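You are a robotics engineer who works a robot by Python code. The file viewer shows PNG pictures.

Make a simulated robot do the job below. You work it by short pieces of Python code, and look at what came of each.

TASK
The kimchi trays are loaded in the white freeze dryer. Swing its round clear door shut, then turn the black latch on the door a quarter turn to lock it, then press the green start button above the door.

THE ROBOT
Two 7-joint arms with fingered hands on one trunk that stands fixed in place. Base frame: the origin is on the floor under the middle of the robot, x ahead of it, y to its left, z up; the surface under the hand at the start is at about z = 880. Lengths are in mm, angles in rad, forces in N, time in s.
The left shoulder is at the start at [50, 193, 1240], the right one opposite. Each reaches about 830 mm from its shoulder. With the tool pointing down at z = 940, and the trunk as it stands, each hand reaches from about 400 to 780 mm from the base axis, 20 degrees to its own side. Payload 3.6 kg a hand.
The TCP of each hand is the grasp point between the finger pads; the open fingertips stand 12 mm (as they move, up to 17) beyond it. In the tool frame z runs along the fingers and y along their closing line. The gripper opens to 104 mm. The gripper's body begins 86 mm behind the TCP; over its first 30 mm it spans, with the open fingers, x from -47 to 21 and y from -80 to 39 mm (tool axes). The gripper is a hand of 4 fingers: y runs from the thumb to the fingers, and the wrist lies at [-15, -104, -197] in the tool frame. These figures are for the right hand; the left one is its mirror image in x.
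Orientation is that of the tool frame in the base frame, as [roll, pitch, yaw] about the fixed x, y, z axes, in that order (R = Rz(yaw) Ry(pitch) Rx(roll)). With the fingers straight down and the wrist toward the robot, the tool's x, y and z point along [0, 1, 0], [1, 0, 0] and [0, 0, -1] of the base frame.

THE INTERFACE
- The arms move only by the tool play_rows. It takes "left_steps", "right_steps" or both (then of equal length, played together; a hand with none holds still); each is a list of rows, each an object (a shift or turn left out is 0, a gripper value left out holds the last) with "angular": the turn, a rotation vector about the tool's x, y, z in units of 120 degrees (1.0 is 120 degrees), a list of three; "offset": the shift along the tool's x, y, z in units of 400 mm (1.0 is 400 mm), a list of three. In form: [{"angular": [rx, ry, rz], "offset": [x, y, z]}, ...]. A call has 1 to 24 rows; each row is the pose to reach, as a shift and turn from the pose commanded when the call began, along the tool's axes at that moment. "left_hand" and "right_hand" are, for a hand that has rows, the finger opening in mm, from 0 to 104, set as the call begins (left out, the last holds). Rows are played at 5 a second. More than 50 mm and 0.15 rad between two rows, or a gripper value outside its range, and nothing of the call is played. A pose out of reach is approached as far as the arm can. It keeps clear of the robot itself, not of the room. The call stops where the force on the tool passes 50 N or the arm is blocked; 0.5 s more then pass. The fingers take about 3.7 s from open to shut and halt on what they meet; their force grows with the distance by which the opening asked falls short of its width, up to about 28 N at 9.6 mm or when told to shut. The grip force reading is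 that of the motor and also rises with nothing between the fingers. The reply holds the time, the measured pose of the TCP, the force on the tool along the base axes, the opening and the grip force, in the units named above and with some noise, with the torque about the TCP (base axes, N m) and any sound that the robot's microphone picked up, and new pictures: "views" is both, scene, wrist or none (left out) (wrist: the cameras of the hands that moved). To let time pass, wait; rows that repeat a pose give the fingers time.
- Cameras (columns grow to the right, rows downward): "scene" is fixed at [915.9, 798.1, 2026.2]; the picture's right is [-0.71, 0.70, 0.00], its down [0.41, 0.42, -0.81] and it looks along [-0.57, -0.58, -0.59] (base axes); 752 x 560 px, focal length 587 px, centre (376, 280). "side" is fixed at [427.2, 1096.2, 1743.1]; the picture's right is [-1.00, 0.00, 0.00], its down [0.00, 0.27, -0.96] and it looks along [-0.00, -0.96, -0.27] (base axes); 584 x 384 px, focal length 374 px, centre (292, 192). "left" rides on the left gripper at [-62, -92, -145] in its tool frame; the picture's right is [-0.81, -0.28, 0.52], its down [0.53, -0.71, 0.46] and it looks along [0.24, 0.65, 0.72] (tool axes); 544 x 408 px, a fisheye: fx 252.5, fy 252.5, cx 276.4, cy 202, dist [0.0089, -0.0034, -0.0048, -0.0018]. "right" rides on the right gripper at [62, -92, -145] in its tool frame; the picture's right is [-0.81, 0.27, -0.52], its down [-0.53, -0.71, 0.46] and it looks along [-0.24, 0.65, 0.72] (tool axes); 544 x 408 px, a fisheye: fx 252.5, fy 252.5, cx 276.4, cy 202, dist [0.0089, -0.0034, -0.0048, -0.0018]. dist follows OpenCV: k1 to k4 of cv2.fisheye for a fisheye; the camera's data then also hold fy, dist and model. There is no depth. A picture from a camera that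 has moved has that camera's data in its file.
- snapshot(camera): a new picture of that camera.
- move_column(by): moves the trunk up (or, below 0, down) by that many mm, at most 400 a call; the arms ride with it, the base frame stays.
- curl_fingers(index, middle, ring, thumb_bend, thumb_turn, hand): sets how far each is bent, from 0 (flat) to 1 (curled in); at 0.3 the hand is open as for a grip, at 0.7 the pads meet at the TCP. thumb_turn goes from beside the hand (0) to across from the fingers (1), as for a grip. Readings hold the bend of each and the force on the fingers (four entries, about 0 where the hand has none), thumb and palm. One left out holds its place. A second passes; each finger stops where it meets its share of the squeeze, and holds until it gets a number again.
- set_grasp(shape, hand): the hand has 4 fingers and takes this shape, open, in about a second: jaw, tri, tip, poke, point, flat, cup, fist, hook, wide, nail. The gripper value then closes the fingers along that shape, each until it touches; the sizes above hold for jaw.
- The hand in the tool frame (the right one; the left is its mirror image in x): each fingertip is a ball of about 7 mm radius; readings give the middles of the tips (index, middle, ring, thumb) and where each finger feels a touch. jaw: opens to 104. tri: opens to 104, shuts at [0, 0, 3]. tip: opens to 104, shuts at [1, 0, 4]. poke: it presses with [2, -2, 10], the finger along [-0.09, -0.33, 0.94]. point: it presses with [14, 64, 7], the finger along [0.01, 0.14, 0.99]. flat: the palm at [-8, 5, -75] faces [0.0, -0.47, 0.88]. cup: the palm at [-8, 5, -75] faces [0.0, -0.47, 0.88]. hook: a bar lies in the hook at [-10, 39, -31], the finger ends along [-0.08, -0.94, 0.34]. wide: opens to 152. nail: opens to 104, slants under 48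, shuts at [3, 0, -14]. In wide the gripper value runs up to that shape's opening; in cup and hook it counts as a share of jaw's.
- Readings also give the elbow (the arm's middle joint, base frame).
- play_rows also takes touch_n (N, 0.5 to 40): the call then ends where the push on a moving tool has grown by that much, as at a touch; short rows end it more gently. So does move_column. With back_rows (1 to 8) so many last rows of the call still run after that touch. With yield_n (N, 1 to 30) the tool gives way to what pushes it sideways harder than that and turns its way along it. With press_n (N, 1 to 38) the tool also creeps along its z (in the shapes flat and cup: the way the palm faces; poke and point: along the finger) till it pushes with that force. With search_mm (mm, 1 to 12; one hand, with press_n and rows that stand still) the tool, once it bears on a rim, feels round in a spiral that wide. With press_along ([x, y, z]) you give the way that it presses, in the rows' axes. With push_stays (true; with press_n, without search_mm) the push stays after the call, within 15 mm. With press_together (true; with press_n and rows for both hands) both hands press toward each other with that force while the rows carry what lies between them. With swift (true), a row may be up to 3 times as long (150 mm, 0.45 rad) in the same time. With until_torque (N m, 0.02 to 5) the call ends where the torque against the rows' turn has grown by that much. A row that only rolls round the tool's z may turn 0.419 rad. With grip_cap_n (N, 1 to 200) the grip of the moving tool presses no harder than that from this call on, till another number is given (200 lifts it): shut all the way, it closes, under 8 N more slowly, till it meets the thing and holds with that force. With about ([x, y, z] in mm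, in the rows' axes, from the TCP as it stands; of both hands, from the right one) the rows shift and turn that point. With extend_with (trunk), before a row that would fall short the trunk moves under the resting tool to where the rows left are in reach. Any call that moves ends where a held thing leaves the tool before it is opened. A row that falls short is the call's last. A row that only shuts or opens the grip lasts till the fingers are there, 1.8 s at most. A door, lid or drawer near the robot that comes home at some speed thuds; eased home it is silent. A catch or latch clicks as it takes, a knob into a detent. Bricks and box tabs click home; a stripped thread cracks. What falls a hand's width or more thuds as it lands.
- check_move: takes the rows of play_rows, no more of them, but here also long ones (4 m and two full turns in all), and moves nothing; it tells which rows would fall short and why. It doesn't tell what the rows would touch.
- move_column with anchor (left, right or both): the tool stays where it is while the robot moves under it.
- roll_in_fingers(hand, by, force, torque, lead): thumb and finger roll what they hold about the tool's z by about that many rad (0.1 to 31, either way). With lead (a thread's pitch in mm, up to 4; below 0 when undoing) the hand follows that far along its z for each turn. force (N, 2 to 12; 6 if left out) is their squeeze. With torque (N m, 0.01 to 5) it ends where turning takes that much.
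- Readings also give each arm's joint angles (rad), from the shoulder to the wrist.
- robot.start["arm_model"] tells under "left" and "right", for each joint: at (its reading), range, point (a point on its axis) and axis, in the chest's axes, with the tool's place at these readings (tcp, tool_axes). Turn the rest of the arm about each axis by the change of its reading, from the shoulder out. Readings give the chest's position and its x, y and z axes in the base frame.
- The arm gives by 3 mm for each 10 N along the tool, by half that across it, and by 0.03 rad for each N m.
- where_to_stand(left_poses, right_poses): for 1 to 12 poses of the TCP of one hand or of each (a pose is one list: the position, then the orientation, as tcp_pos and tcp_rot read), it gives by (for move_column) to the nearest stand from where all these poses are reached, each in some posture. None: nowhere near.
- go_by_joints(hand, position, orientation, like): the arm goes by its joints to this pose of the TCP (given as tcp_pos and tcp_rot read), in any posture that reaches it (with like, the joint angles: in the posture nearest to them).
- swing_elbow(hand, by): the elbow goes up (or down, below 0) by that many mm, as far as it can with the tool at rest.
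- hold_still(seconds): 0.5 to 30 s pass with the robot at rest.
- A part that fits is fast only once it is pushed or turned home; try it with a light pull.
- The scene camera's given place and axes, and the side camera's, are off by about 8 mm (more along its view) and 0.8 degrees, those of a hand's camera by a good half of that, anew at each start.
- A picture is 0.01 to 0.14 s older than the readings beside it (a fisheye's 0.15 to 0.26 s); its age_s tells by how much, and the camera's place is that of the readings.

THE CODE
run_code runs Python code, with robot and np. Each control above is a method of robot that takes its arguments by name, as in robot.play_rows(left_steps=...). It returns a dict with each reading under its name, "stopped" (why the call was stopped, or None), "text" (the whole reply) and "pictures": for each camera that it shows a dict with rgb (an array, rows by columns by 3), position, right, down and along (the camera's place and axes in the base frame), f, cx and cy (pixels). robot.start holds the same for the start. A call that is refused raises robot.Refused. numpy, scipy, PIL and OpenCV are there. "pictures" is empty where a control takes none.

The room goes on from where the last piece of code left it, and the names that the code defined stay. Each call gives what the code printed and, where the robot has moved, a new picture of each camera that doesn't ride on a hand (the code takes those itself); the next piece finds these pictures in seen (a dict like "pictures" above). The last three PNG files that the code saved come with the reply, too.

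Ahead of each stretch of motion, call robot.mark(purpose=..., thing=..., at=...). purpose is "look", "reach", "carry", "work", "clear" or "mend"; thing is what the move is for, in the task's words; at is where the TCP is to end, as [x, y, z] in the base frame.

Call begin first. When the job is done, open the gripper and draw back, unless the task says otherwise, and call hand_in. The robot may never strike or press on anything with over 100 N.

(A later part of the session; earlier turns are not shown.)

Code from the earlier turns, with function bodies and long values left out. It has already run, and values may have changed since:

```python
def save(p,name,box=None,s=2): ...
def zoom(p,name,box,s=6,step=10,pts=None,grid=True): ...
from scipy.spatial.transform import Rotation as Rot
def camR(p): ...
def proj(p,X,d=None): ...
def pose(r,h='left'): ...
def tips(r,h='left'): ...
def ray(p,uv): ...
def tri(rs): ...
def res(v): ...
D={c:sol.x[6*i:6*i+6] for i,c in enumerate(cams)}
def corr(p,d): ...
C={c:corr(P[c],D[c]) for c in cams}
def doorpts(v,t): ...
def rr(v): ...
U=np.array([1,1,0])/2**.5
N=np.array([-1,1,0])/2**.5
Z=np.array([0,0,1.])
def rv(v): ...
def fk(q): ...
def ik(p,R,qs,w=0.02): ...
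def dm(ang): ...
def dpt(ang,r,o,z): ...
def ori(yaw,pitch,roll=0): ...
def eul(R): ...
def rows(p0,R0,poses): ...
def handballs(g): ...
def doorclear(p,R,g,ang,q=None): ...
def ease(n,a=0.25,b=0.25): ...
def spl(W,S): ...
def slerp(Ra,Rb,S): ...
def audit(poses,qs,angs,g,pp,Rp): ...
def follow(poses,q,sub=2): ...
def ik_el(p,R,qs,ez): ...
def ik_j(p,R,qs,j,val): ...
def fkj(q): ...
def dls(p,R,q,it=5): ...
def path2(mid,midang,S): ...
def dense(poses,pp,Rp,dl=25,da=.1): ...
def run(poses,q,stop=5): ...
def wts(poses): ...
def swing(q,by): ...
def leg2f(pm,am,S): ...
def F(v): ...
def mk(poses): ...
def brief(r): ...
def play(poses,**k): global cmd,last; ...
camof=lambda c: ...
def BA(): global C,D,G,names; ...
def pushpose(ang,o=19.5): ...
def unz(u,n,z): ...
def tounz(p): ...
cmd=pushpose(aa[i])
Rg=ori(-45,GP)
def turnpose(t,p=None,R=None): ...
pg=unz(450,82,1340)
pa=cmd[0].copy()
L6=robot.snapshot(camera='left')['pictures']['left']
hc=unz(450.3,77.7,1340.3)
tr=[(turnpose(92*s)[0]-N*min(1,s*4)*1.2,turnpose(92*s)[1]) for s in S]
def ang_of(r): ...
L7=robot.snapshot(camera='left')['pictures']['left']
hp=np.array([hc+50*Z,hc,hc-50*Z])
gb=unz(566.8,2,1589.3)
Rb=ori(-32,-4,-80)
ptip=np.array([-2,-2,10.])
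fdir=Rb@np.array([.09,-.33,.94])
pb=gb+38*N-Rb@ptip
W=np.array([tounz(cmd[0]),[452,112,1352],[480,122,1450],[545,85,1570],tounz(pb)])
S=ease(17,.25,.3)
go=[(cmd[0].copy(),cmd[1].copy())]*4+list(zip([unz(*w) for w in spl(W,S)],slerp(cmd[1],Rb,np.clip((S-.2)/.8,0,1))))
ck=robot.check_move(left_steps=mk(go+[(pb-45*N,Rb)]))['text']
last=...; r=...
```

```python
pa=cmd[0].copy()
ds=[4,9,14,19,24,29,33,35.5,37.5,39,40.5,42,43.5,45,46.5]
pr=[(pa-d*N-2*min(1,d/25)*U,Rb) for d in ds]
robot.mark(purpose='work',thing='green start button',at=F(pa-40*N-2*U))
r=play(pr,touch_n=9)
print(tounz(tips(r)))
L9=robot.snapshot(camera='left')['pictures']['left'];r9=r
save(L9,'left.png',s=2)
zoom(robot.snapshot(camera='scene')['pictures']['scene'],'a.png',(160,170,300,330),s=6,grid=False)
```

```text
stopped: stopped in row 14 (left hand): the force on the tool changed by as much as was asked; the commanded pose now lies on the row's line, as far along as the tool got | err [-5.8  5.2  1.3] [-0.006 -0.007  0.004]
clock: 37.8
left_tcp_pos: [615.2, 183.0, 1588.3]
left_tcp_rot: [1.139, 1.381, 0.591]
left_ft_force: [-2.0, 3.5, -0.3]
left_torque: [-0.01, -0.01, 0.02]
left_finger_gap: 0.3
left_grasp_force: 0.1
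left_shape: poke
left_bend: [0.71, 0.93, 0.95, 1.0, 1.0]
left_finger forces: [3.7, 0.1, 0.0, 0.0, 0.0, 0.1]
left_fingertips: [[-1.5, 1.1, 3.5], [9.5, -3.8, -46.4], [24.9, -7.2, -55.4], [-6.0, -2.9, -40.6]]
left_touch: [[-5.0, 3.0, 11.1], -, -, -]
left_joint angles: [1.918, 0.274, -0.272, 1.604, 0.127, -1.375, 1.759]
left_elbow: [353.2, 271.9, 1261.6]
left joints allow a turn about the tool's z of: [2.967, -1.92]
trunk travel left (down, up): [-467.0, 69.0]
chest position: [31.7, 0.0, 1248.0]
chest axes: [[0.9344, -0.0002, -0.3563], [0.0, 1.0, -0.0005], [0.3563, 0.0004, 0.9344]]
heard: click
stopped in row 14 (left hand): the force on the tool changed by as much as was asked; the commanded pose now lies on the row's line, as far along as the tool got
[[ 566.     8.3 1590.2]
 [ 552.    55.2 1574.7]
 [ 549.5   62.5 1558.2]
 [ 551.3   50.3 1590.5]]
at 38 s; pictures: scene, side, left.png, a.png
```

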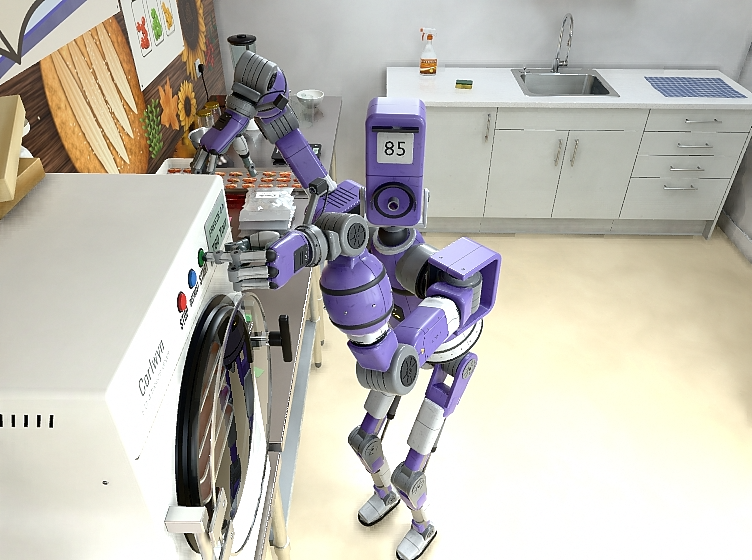

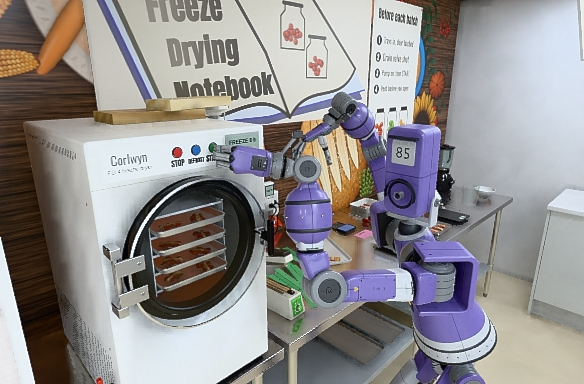

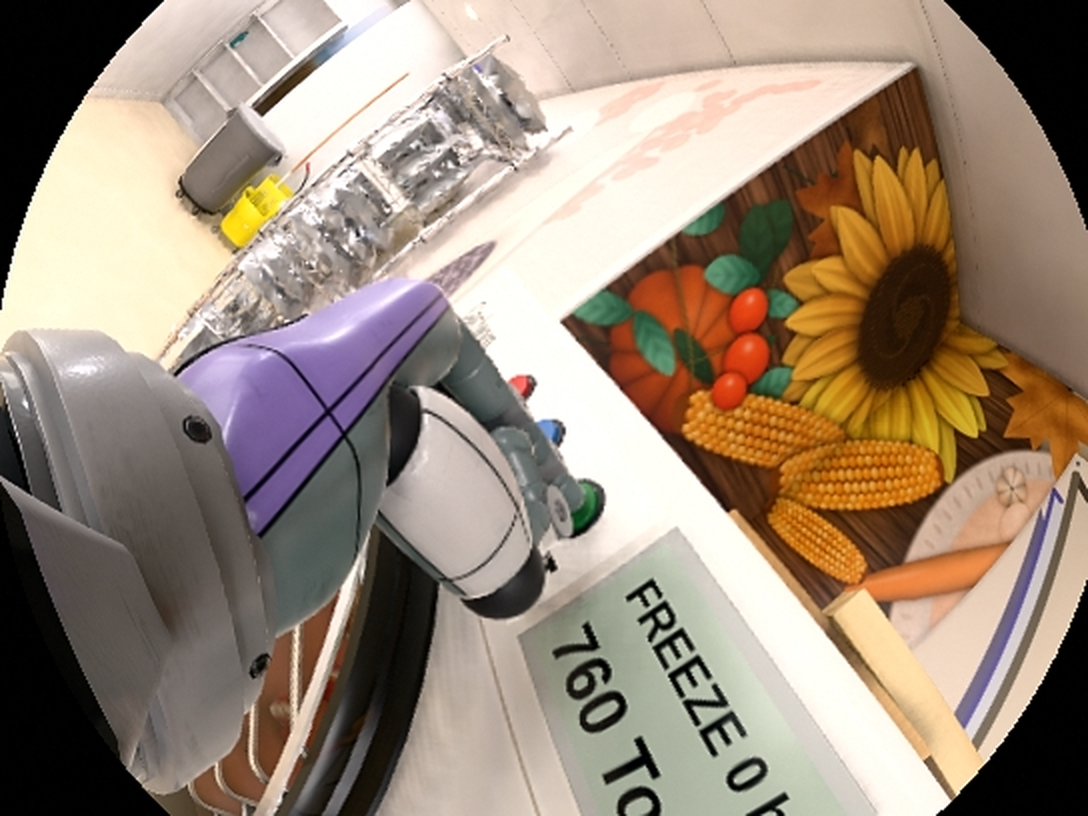

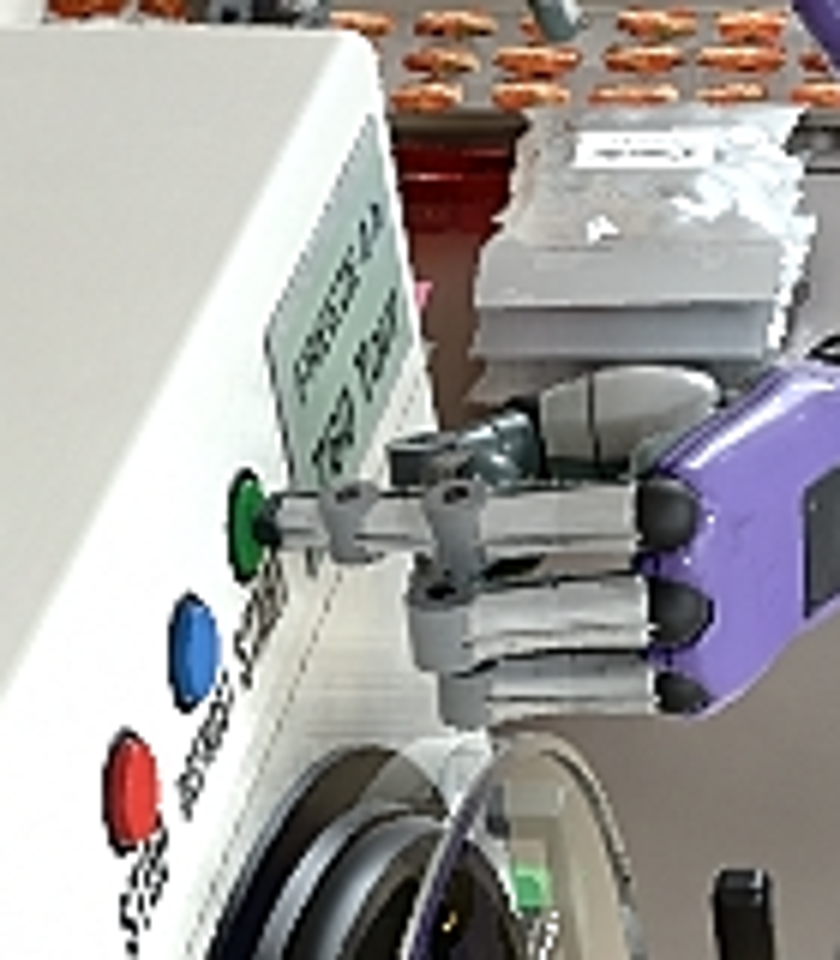

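```python
dd=(pa-pose(r9)[0])@N
cmd=(pa-dd*N-2*U,Rb.copy())
pz=cmd[0]+160*N
back=[(cmd[0]+(pz-cmd[0])*s,Rb) for s in ease(9,.25,.35)]
ck=robot.check_move(left_steps=mk(back))['text'];print(ck)
assert ck.startswith('every')
robot.mark(purpose='clear',thing='green start button',at=F(pz))
r=play(back)
r=robot.set_grasp(shape='jaw',hand='left');brief(r)
save(robot.snapshot(camera='left')['pictures']['left'],'left.png',s=2)
hp=np.array([hc+50*Z,hc,hc-50*Z])
zoom(robot.snapshot(camera='scene')['pictures']['scene'],'a.png',(160,170,330,400),s=5,grid=False,pts=proj(C['scene'],hp))
zoom(robot.snapshot(camera='side')['pictures']['side'],'b.png',(90,115,320,340),s=5,grid=False,pts=proj(C['side'],hp))
```

```text
every row is in reach
left fingertips at the last pose, as now bent (base frame): [[506.0, 294.0, 1590.0], [463.0, 317.0, 1574.0], [457.0, 321.0, 1558.0], [466.0, 313.0, 1590.0]]
stopped: None | err [ 1.  -1.4  0.6] [ 0.001 -0.003  0.002]
clock: 40.1
left_tcp_pos: [503.3, 295.0, 1587.6]
left_tcp_rot: [1.184, 1.38, 0.634]
left_ft_force: [0.6, -0.6, 0.3]
left_torque: [0.0, 0.04, 0.01]
left_finger_gap: 0.3
left_grasp_force: 0.1
left_shape: poke
left_bend: [0.71, 0.93, 0.95, 1.0, 1.0]
left_finger forces: [0.0, 0.0, 0.1, 0.0, 0.1, 0.1]
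left_fingertips: [[-1.6, 0.0, 3.2], [9.5, -3.8, -46.4], [24.9, -7.2, -55.4], [-6.0, -2.9, -40.6]]
left_joint angles: [1.887, 0.522, -0.016, 1.887, 0.421, -1.642, 1.621]
left_elbow: [321.1, 346.3, 1256.2]
left joints allow a turn about the tool's z of: [1.222, -1.571]
trunk travel left (down, up): [-467.0, 69.0]
chest position: [32.0, -0.4, 1246.8]
chest axes: [[0.9341, 0.0001, -0.3571], [0.0, 1.0, 0.0001], [0.3571, -0.0001, 0.9341]]
clock: 41.0
left_tcp_pos: [503.2, 295.1, 1587.8]
left_tcp_rot: [1.184, 1.38, 0.634]
left_ft_force: [0.0, 0.1, 0.6]
left_torque: [0.01, -0.05, -0.01]
left_finger_gap: 95.6
left_grasp_force: 0.0
left_shape: jaw
left_bend: [0.34, 0.35, 0.34, 0.35, 0.98]
left_finger forces: [0.0, 0.0, 0.0, 0.1, 0.0, 0.0]
left_fingertips: [[-4.1, 52.7, 4.7], [11.1, 52.5, 4.8], [27.2, 54.4, 1.9], [-0.5, -56.2, 3.5]]
left_joint angles: [1.888, 0.522, -0.016, 1.887, 0.421, -1.642, 1.621]
left_elbow: [321.1, 346.3, 1256.2]
trunk travel left (down, up): [-467.0, 69.0]
chest position: [31.9, -0.3, 1246.9]
chest axes: [[0.9341, 0.0, -0.357], [0.0, 1.0, 0.0], [0.357, 0.0, 0.9341]]
at 44 s; pictures: scene, side, left.png, a.png, b.png
```

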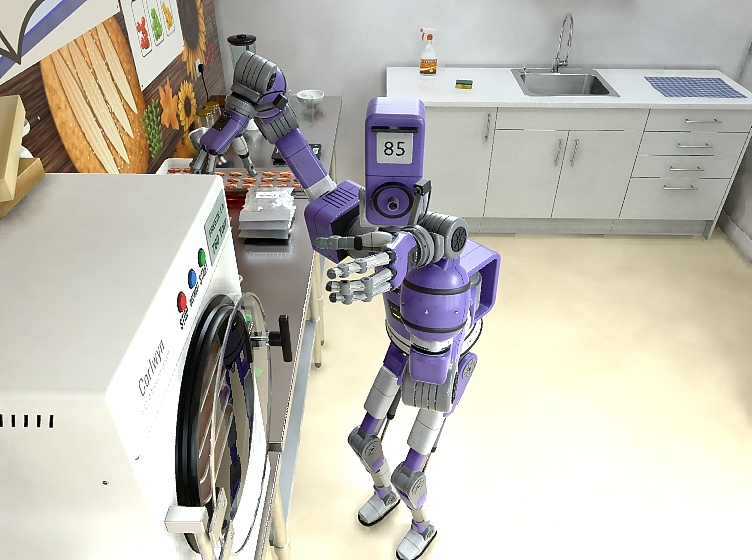

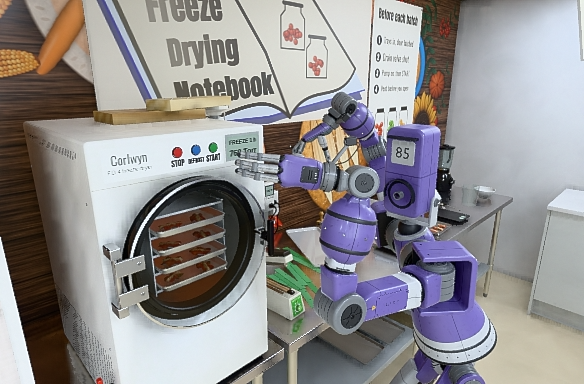

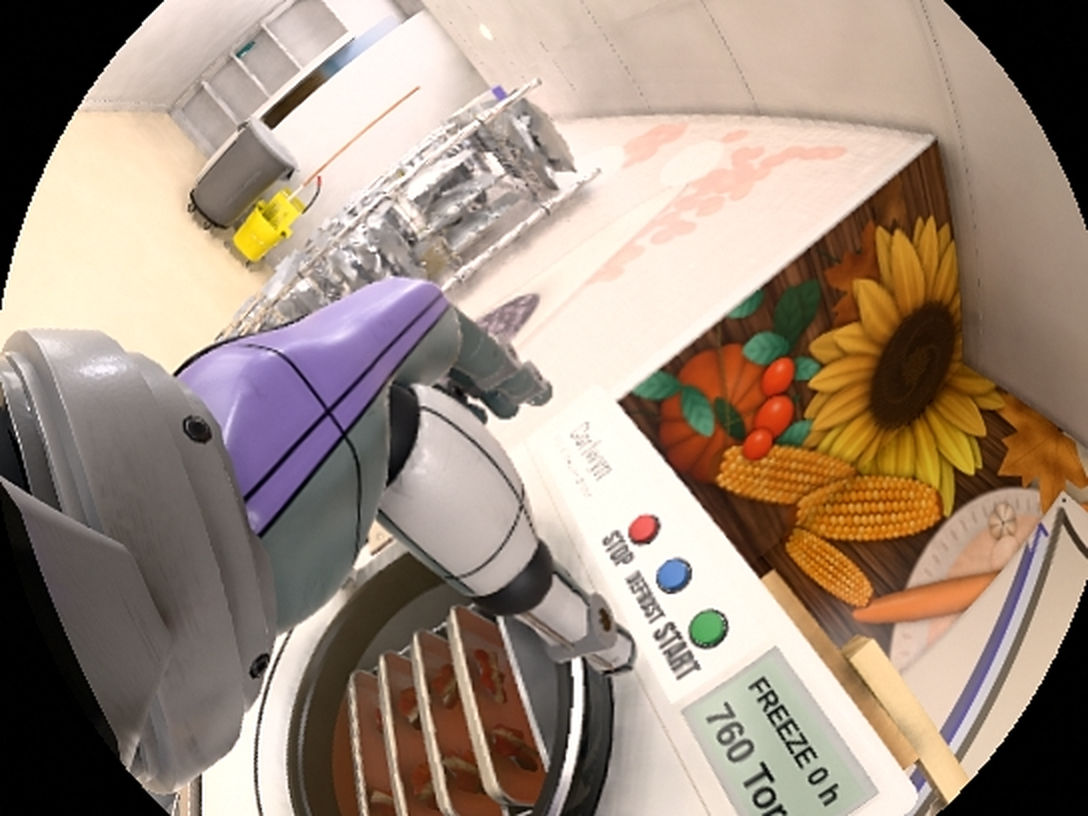

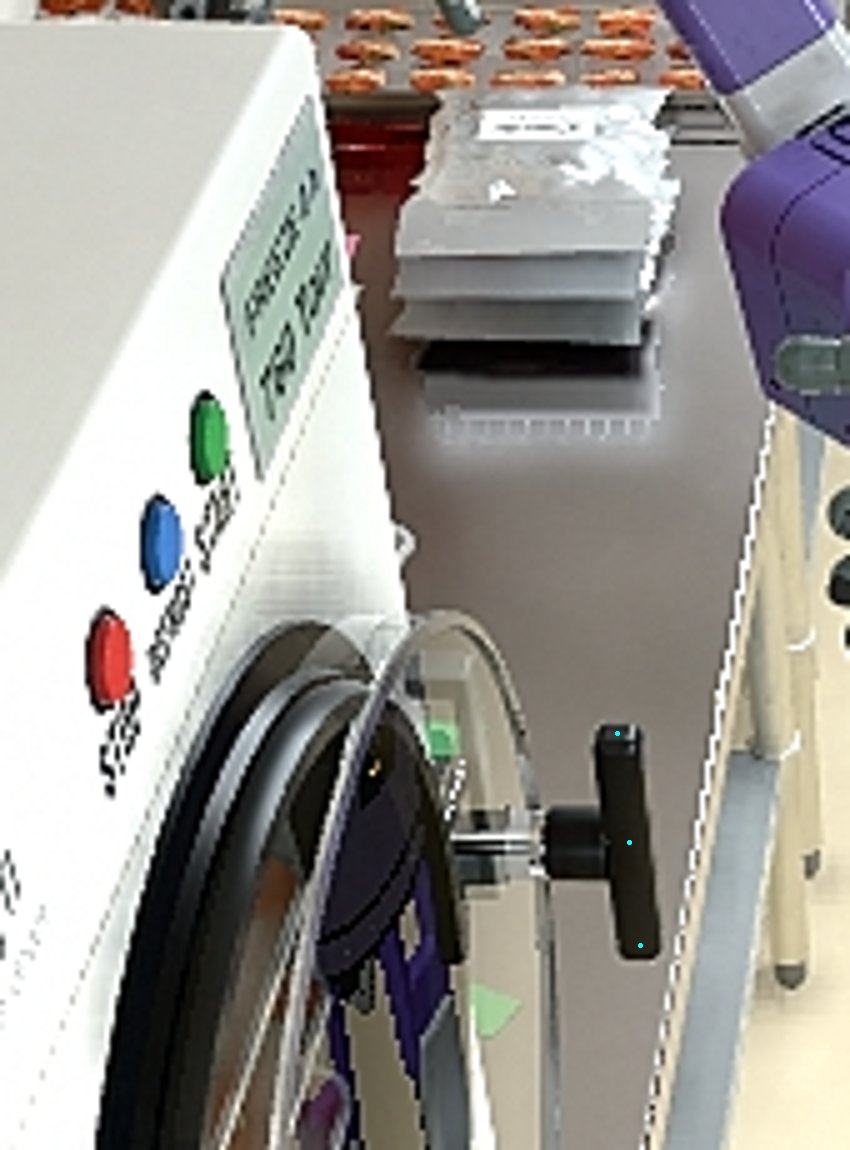

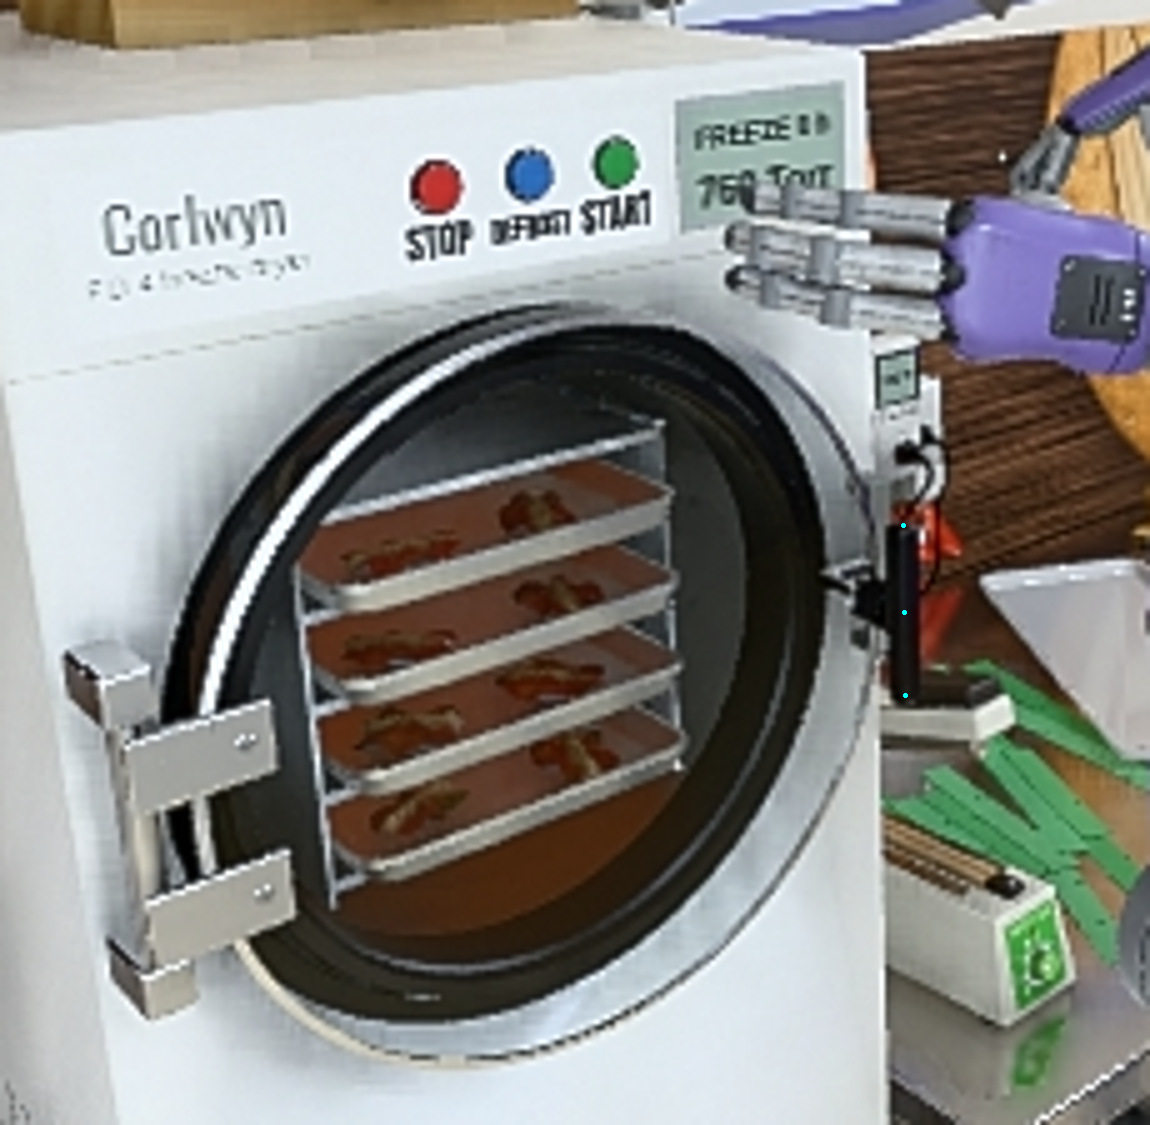

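Request:
hand_in()

```text
Handed in.
```

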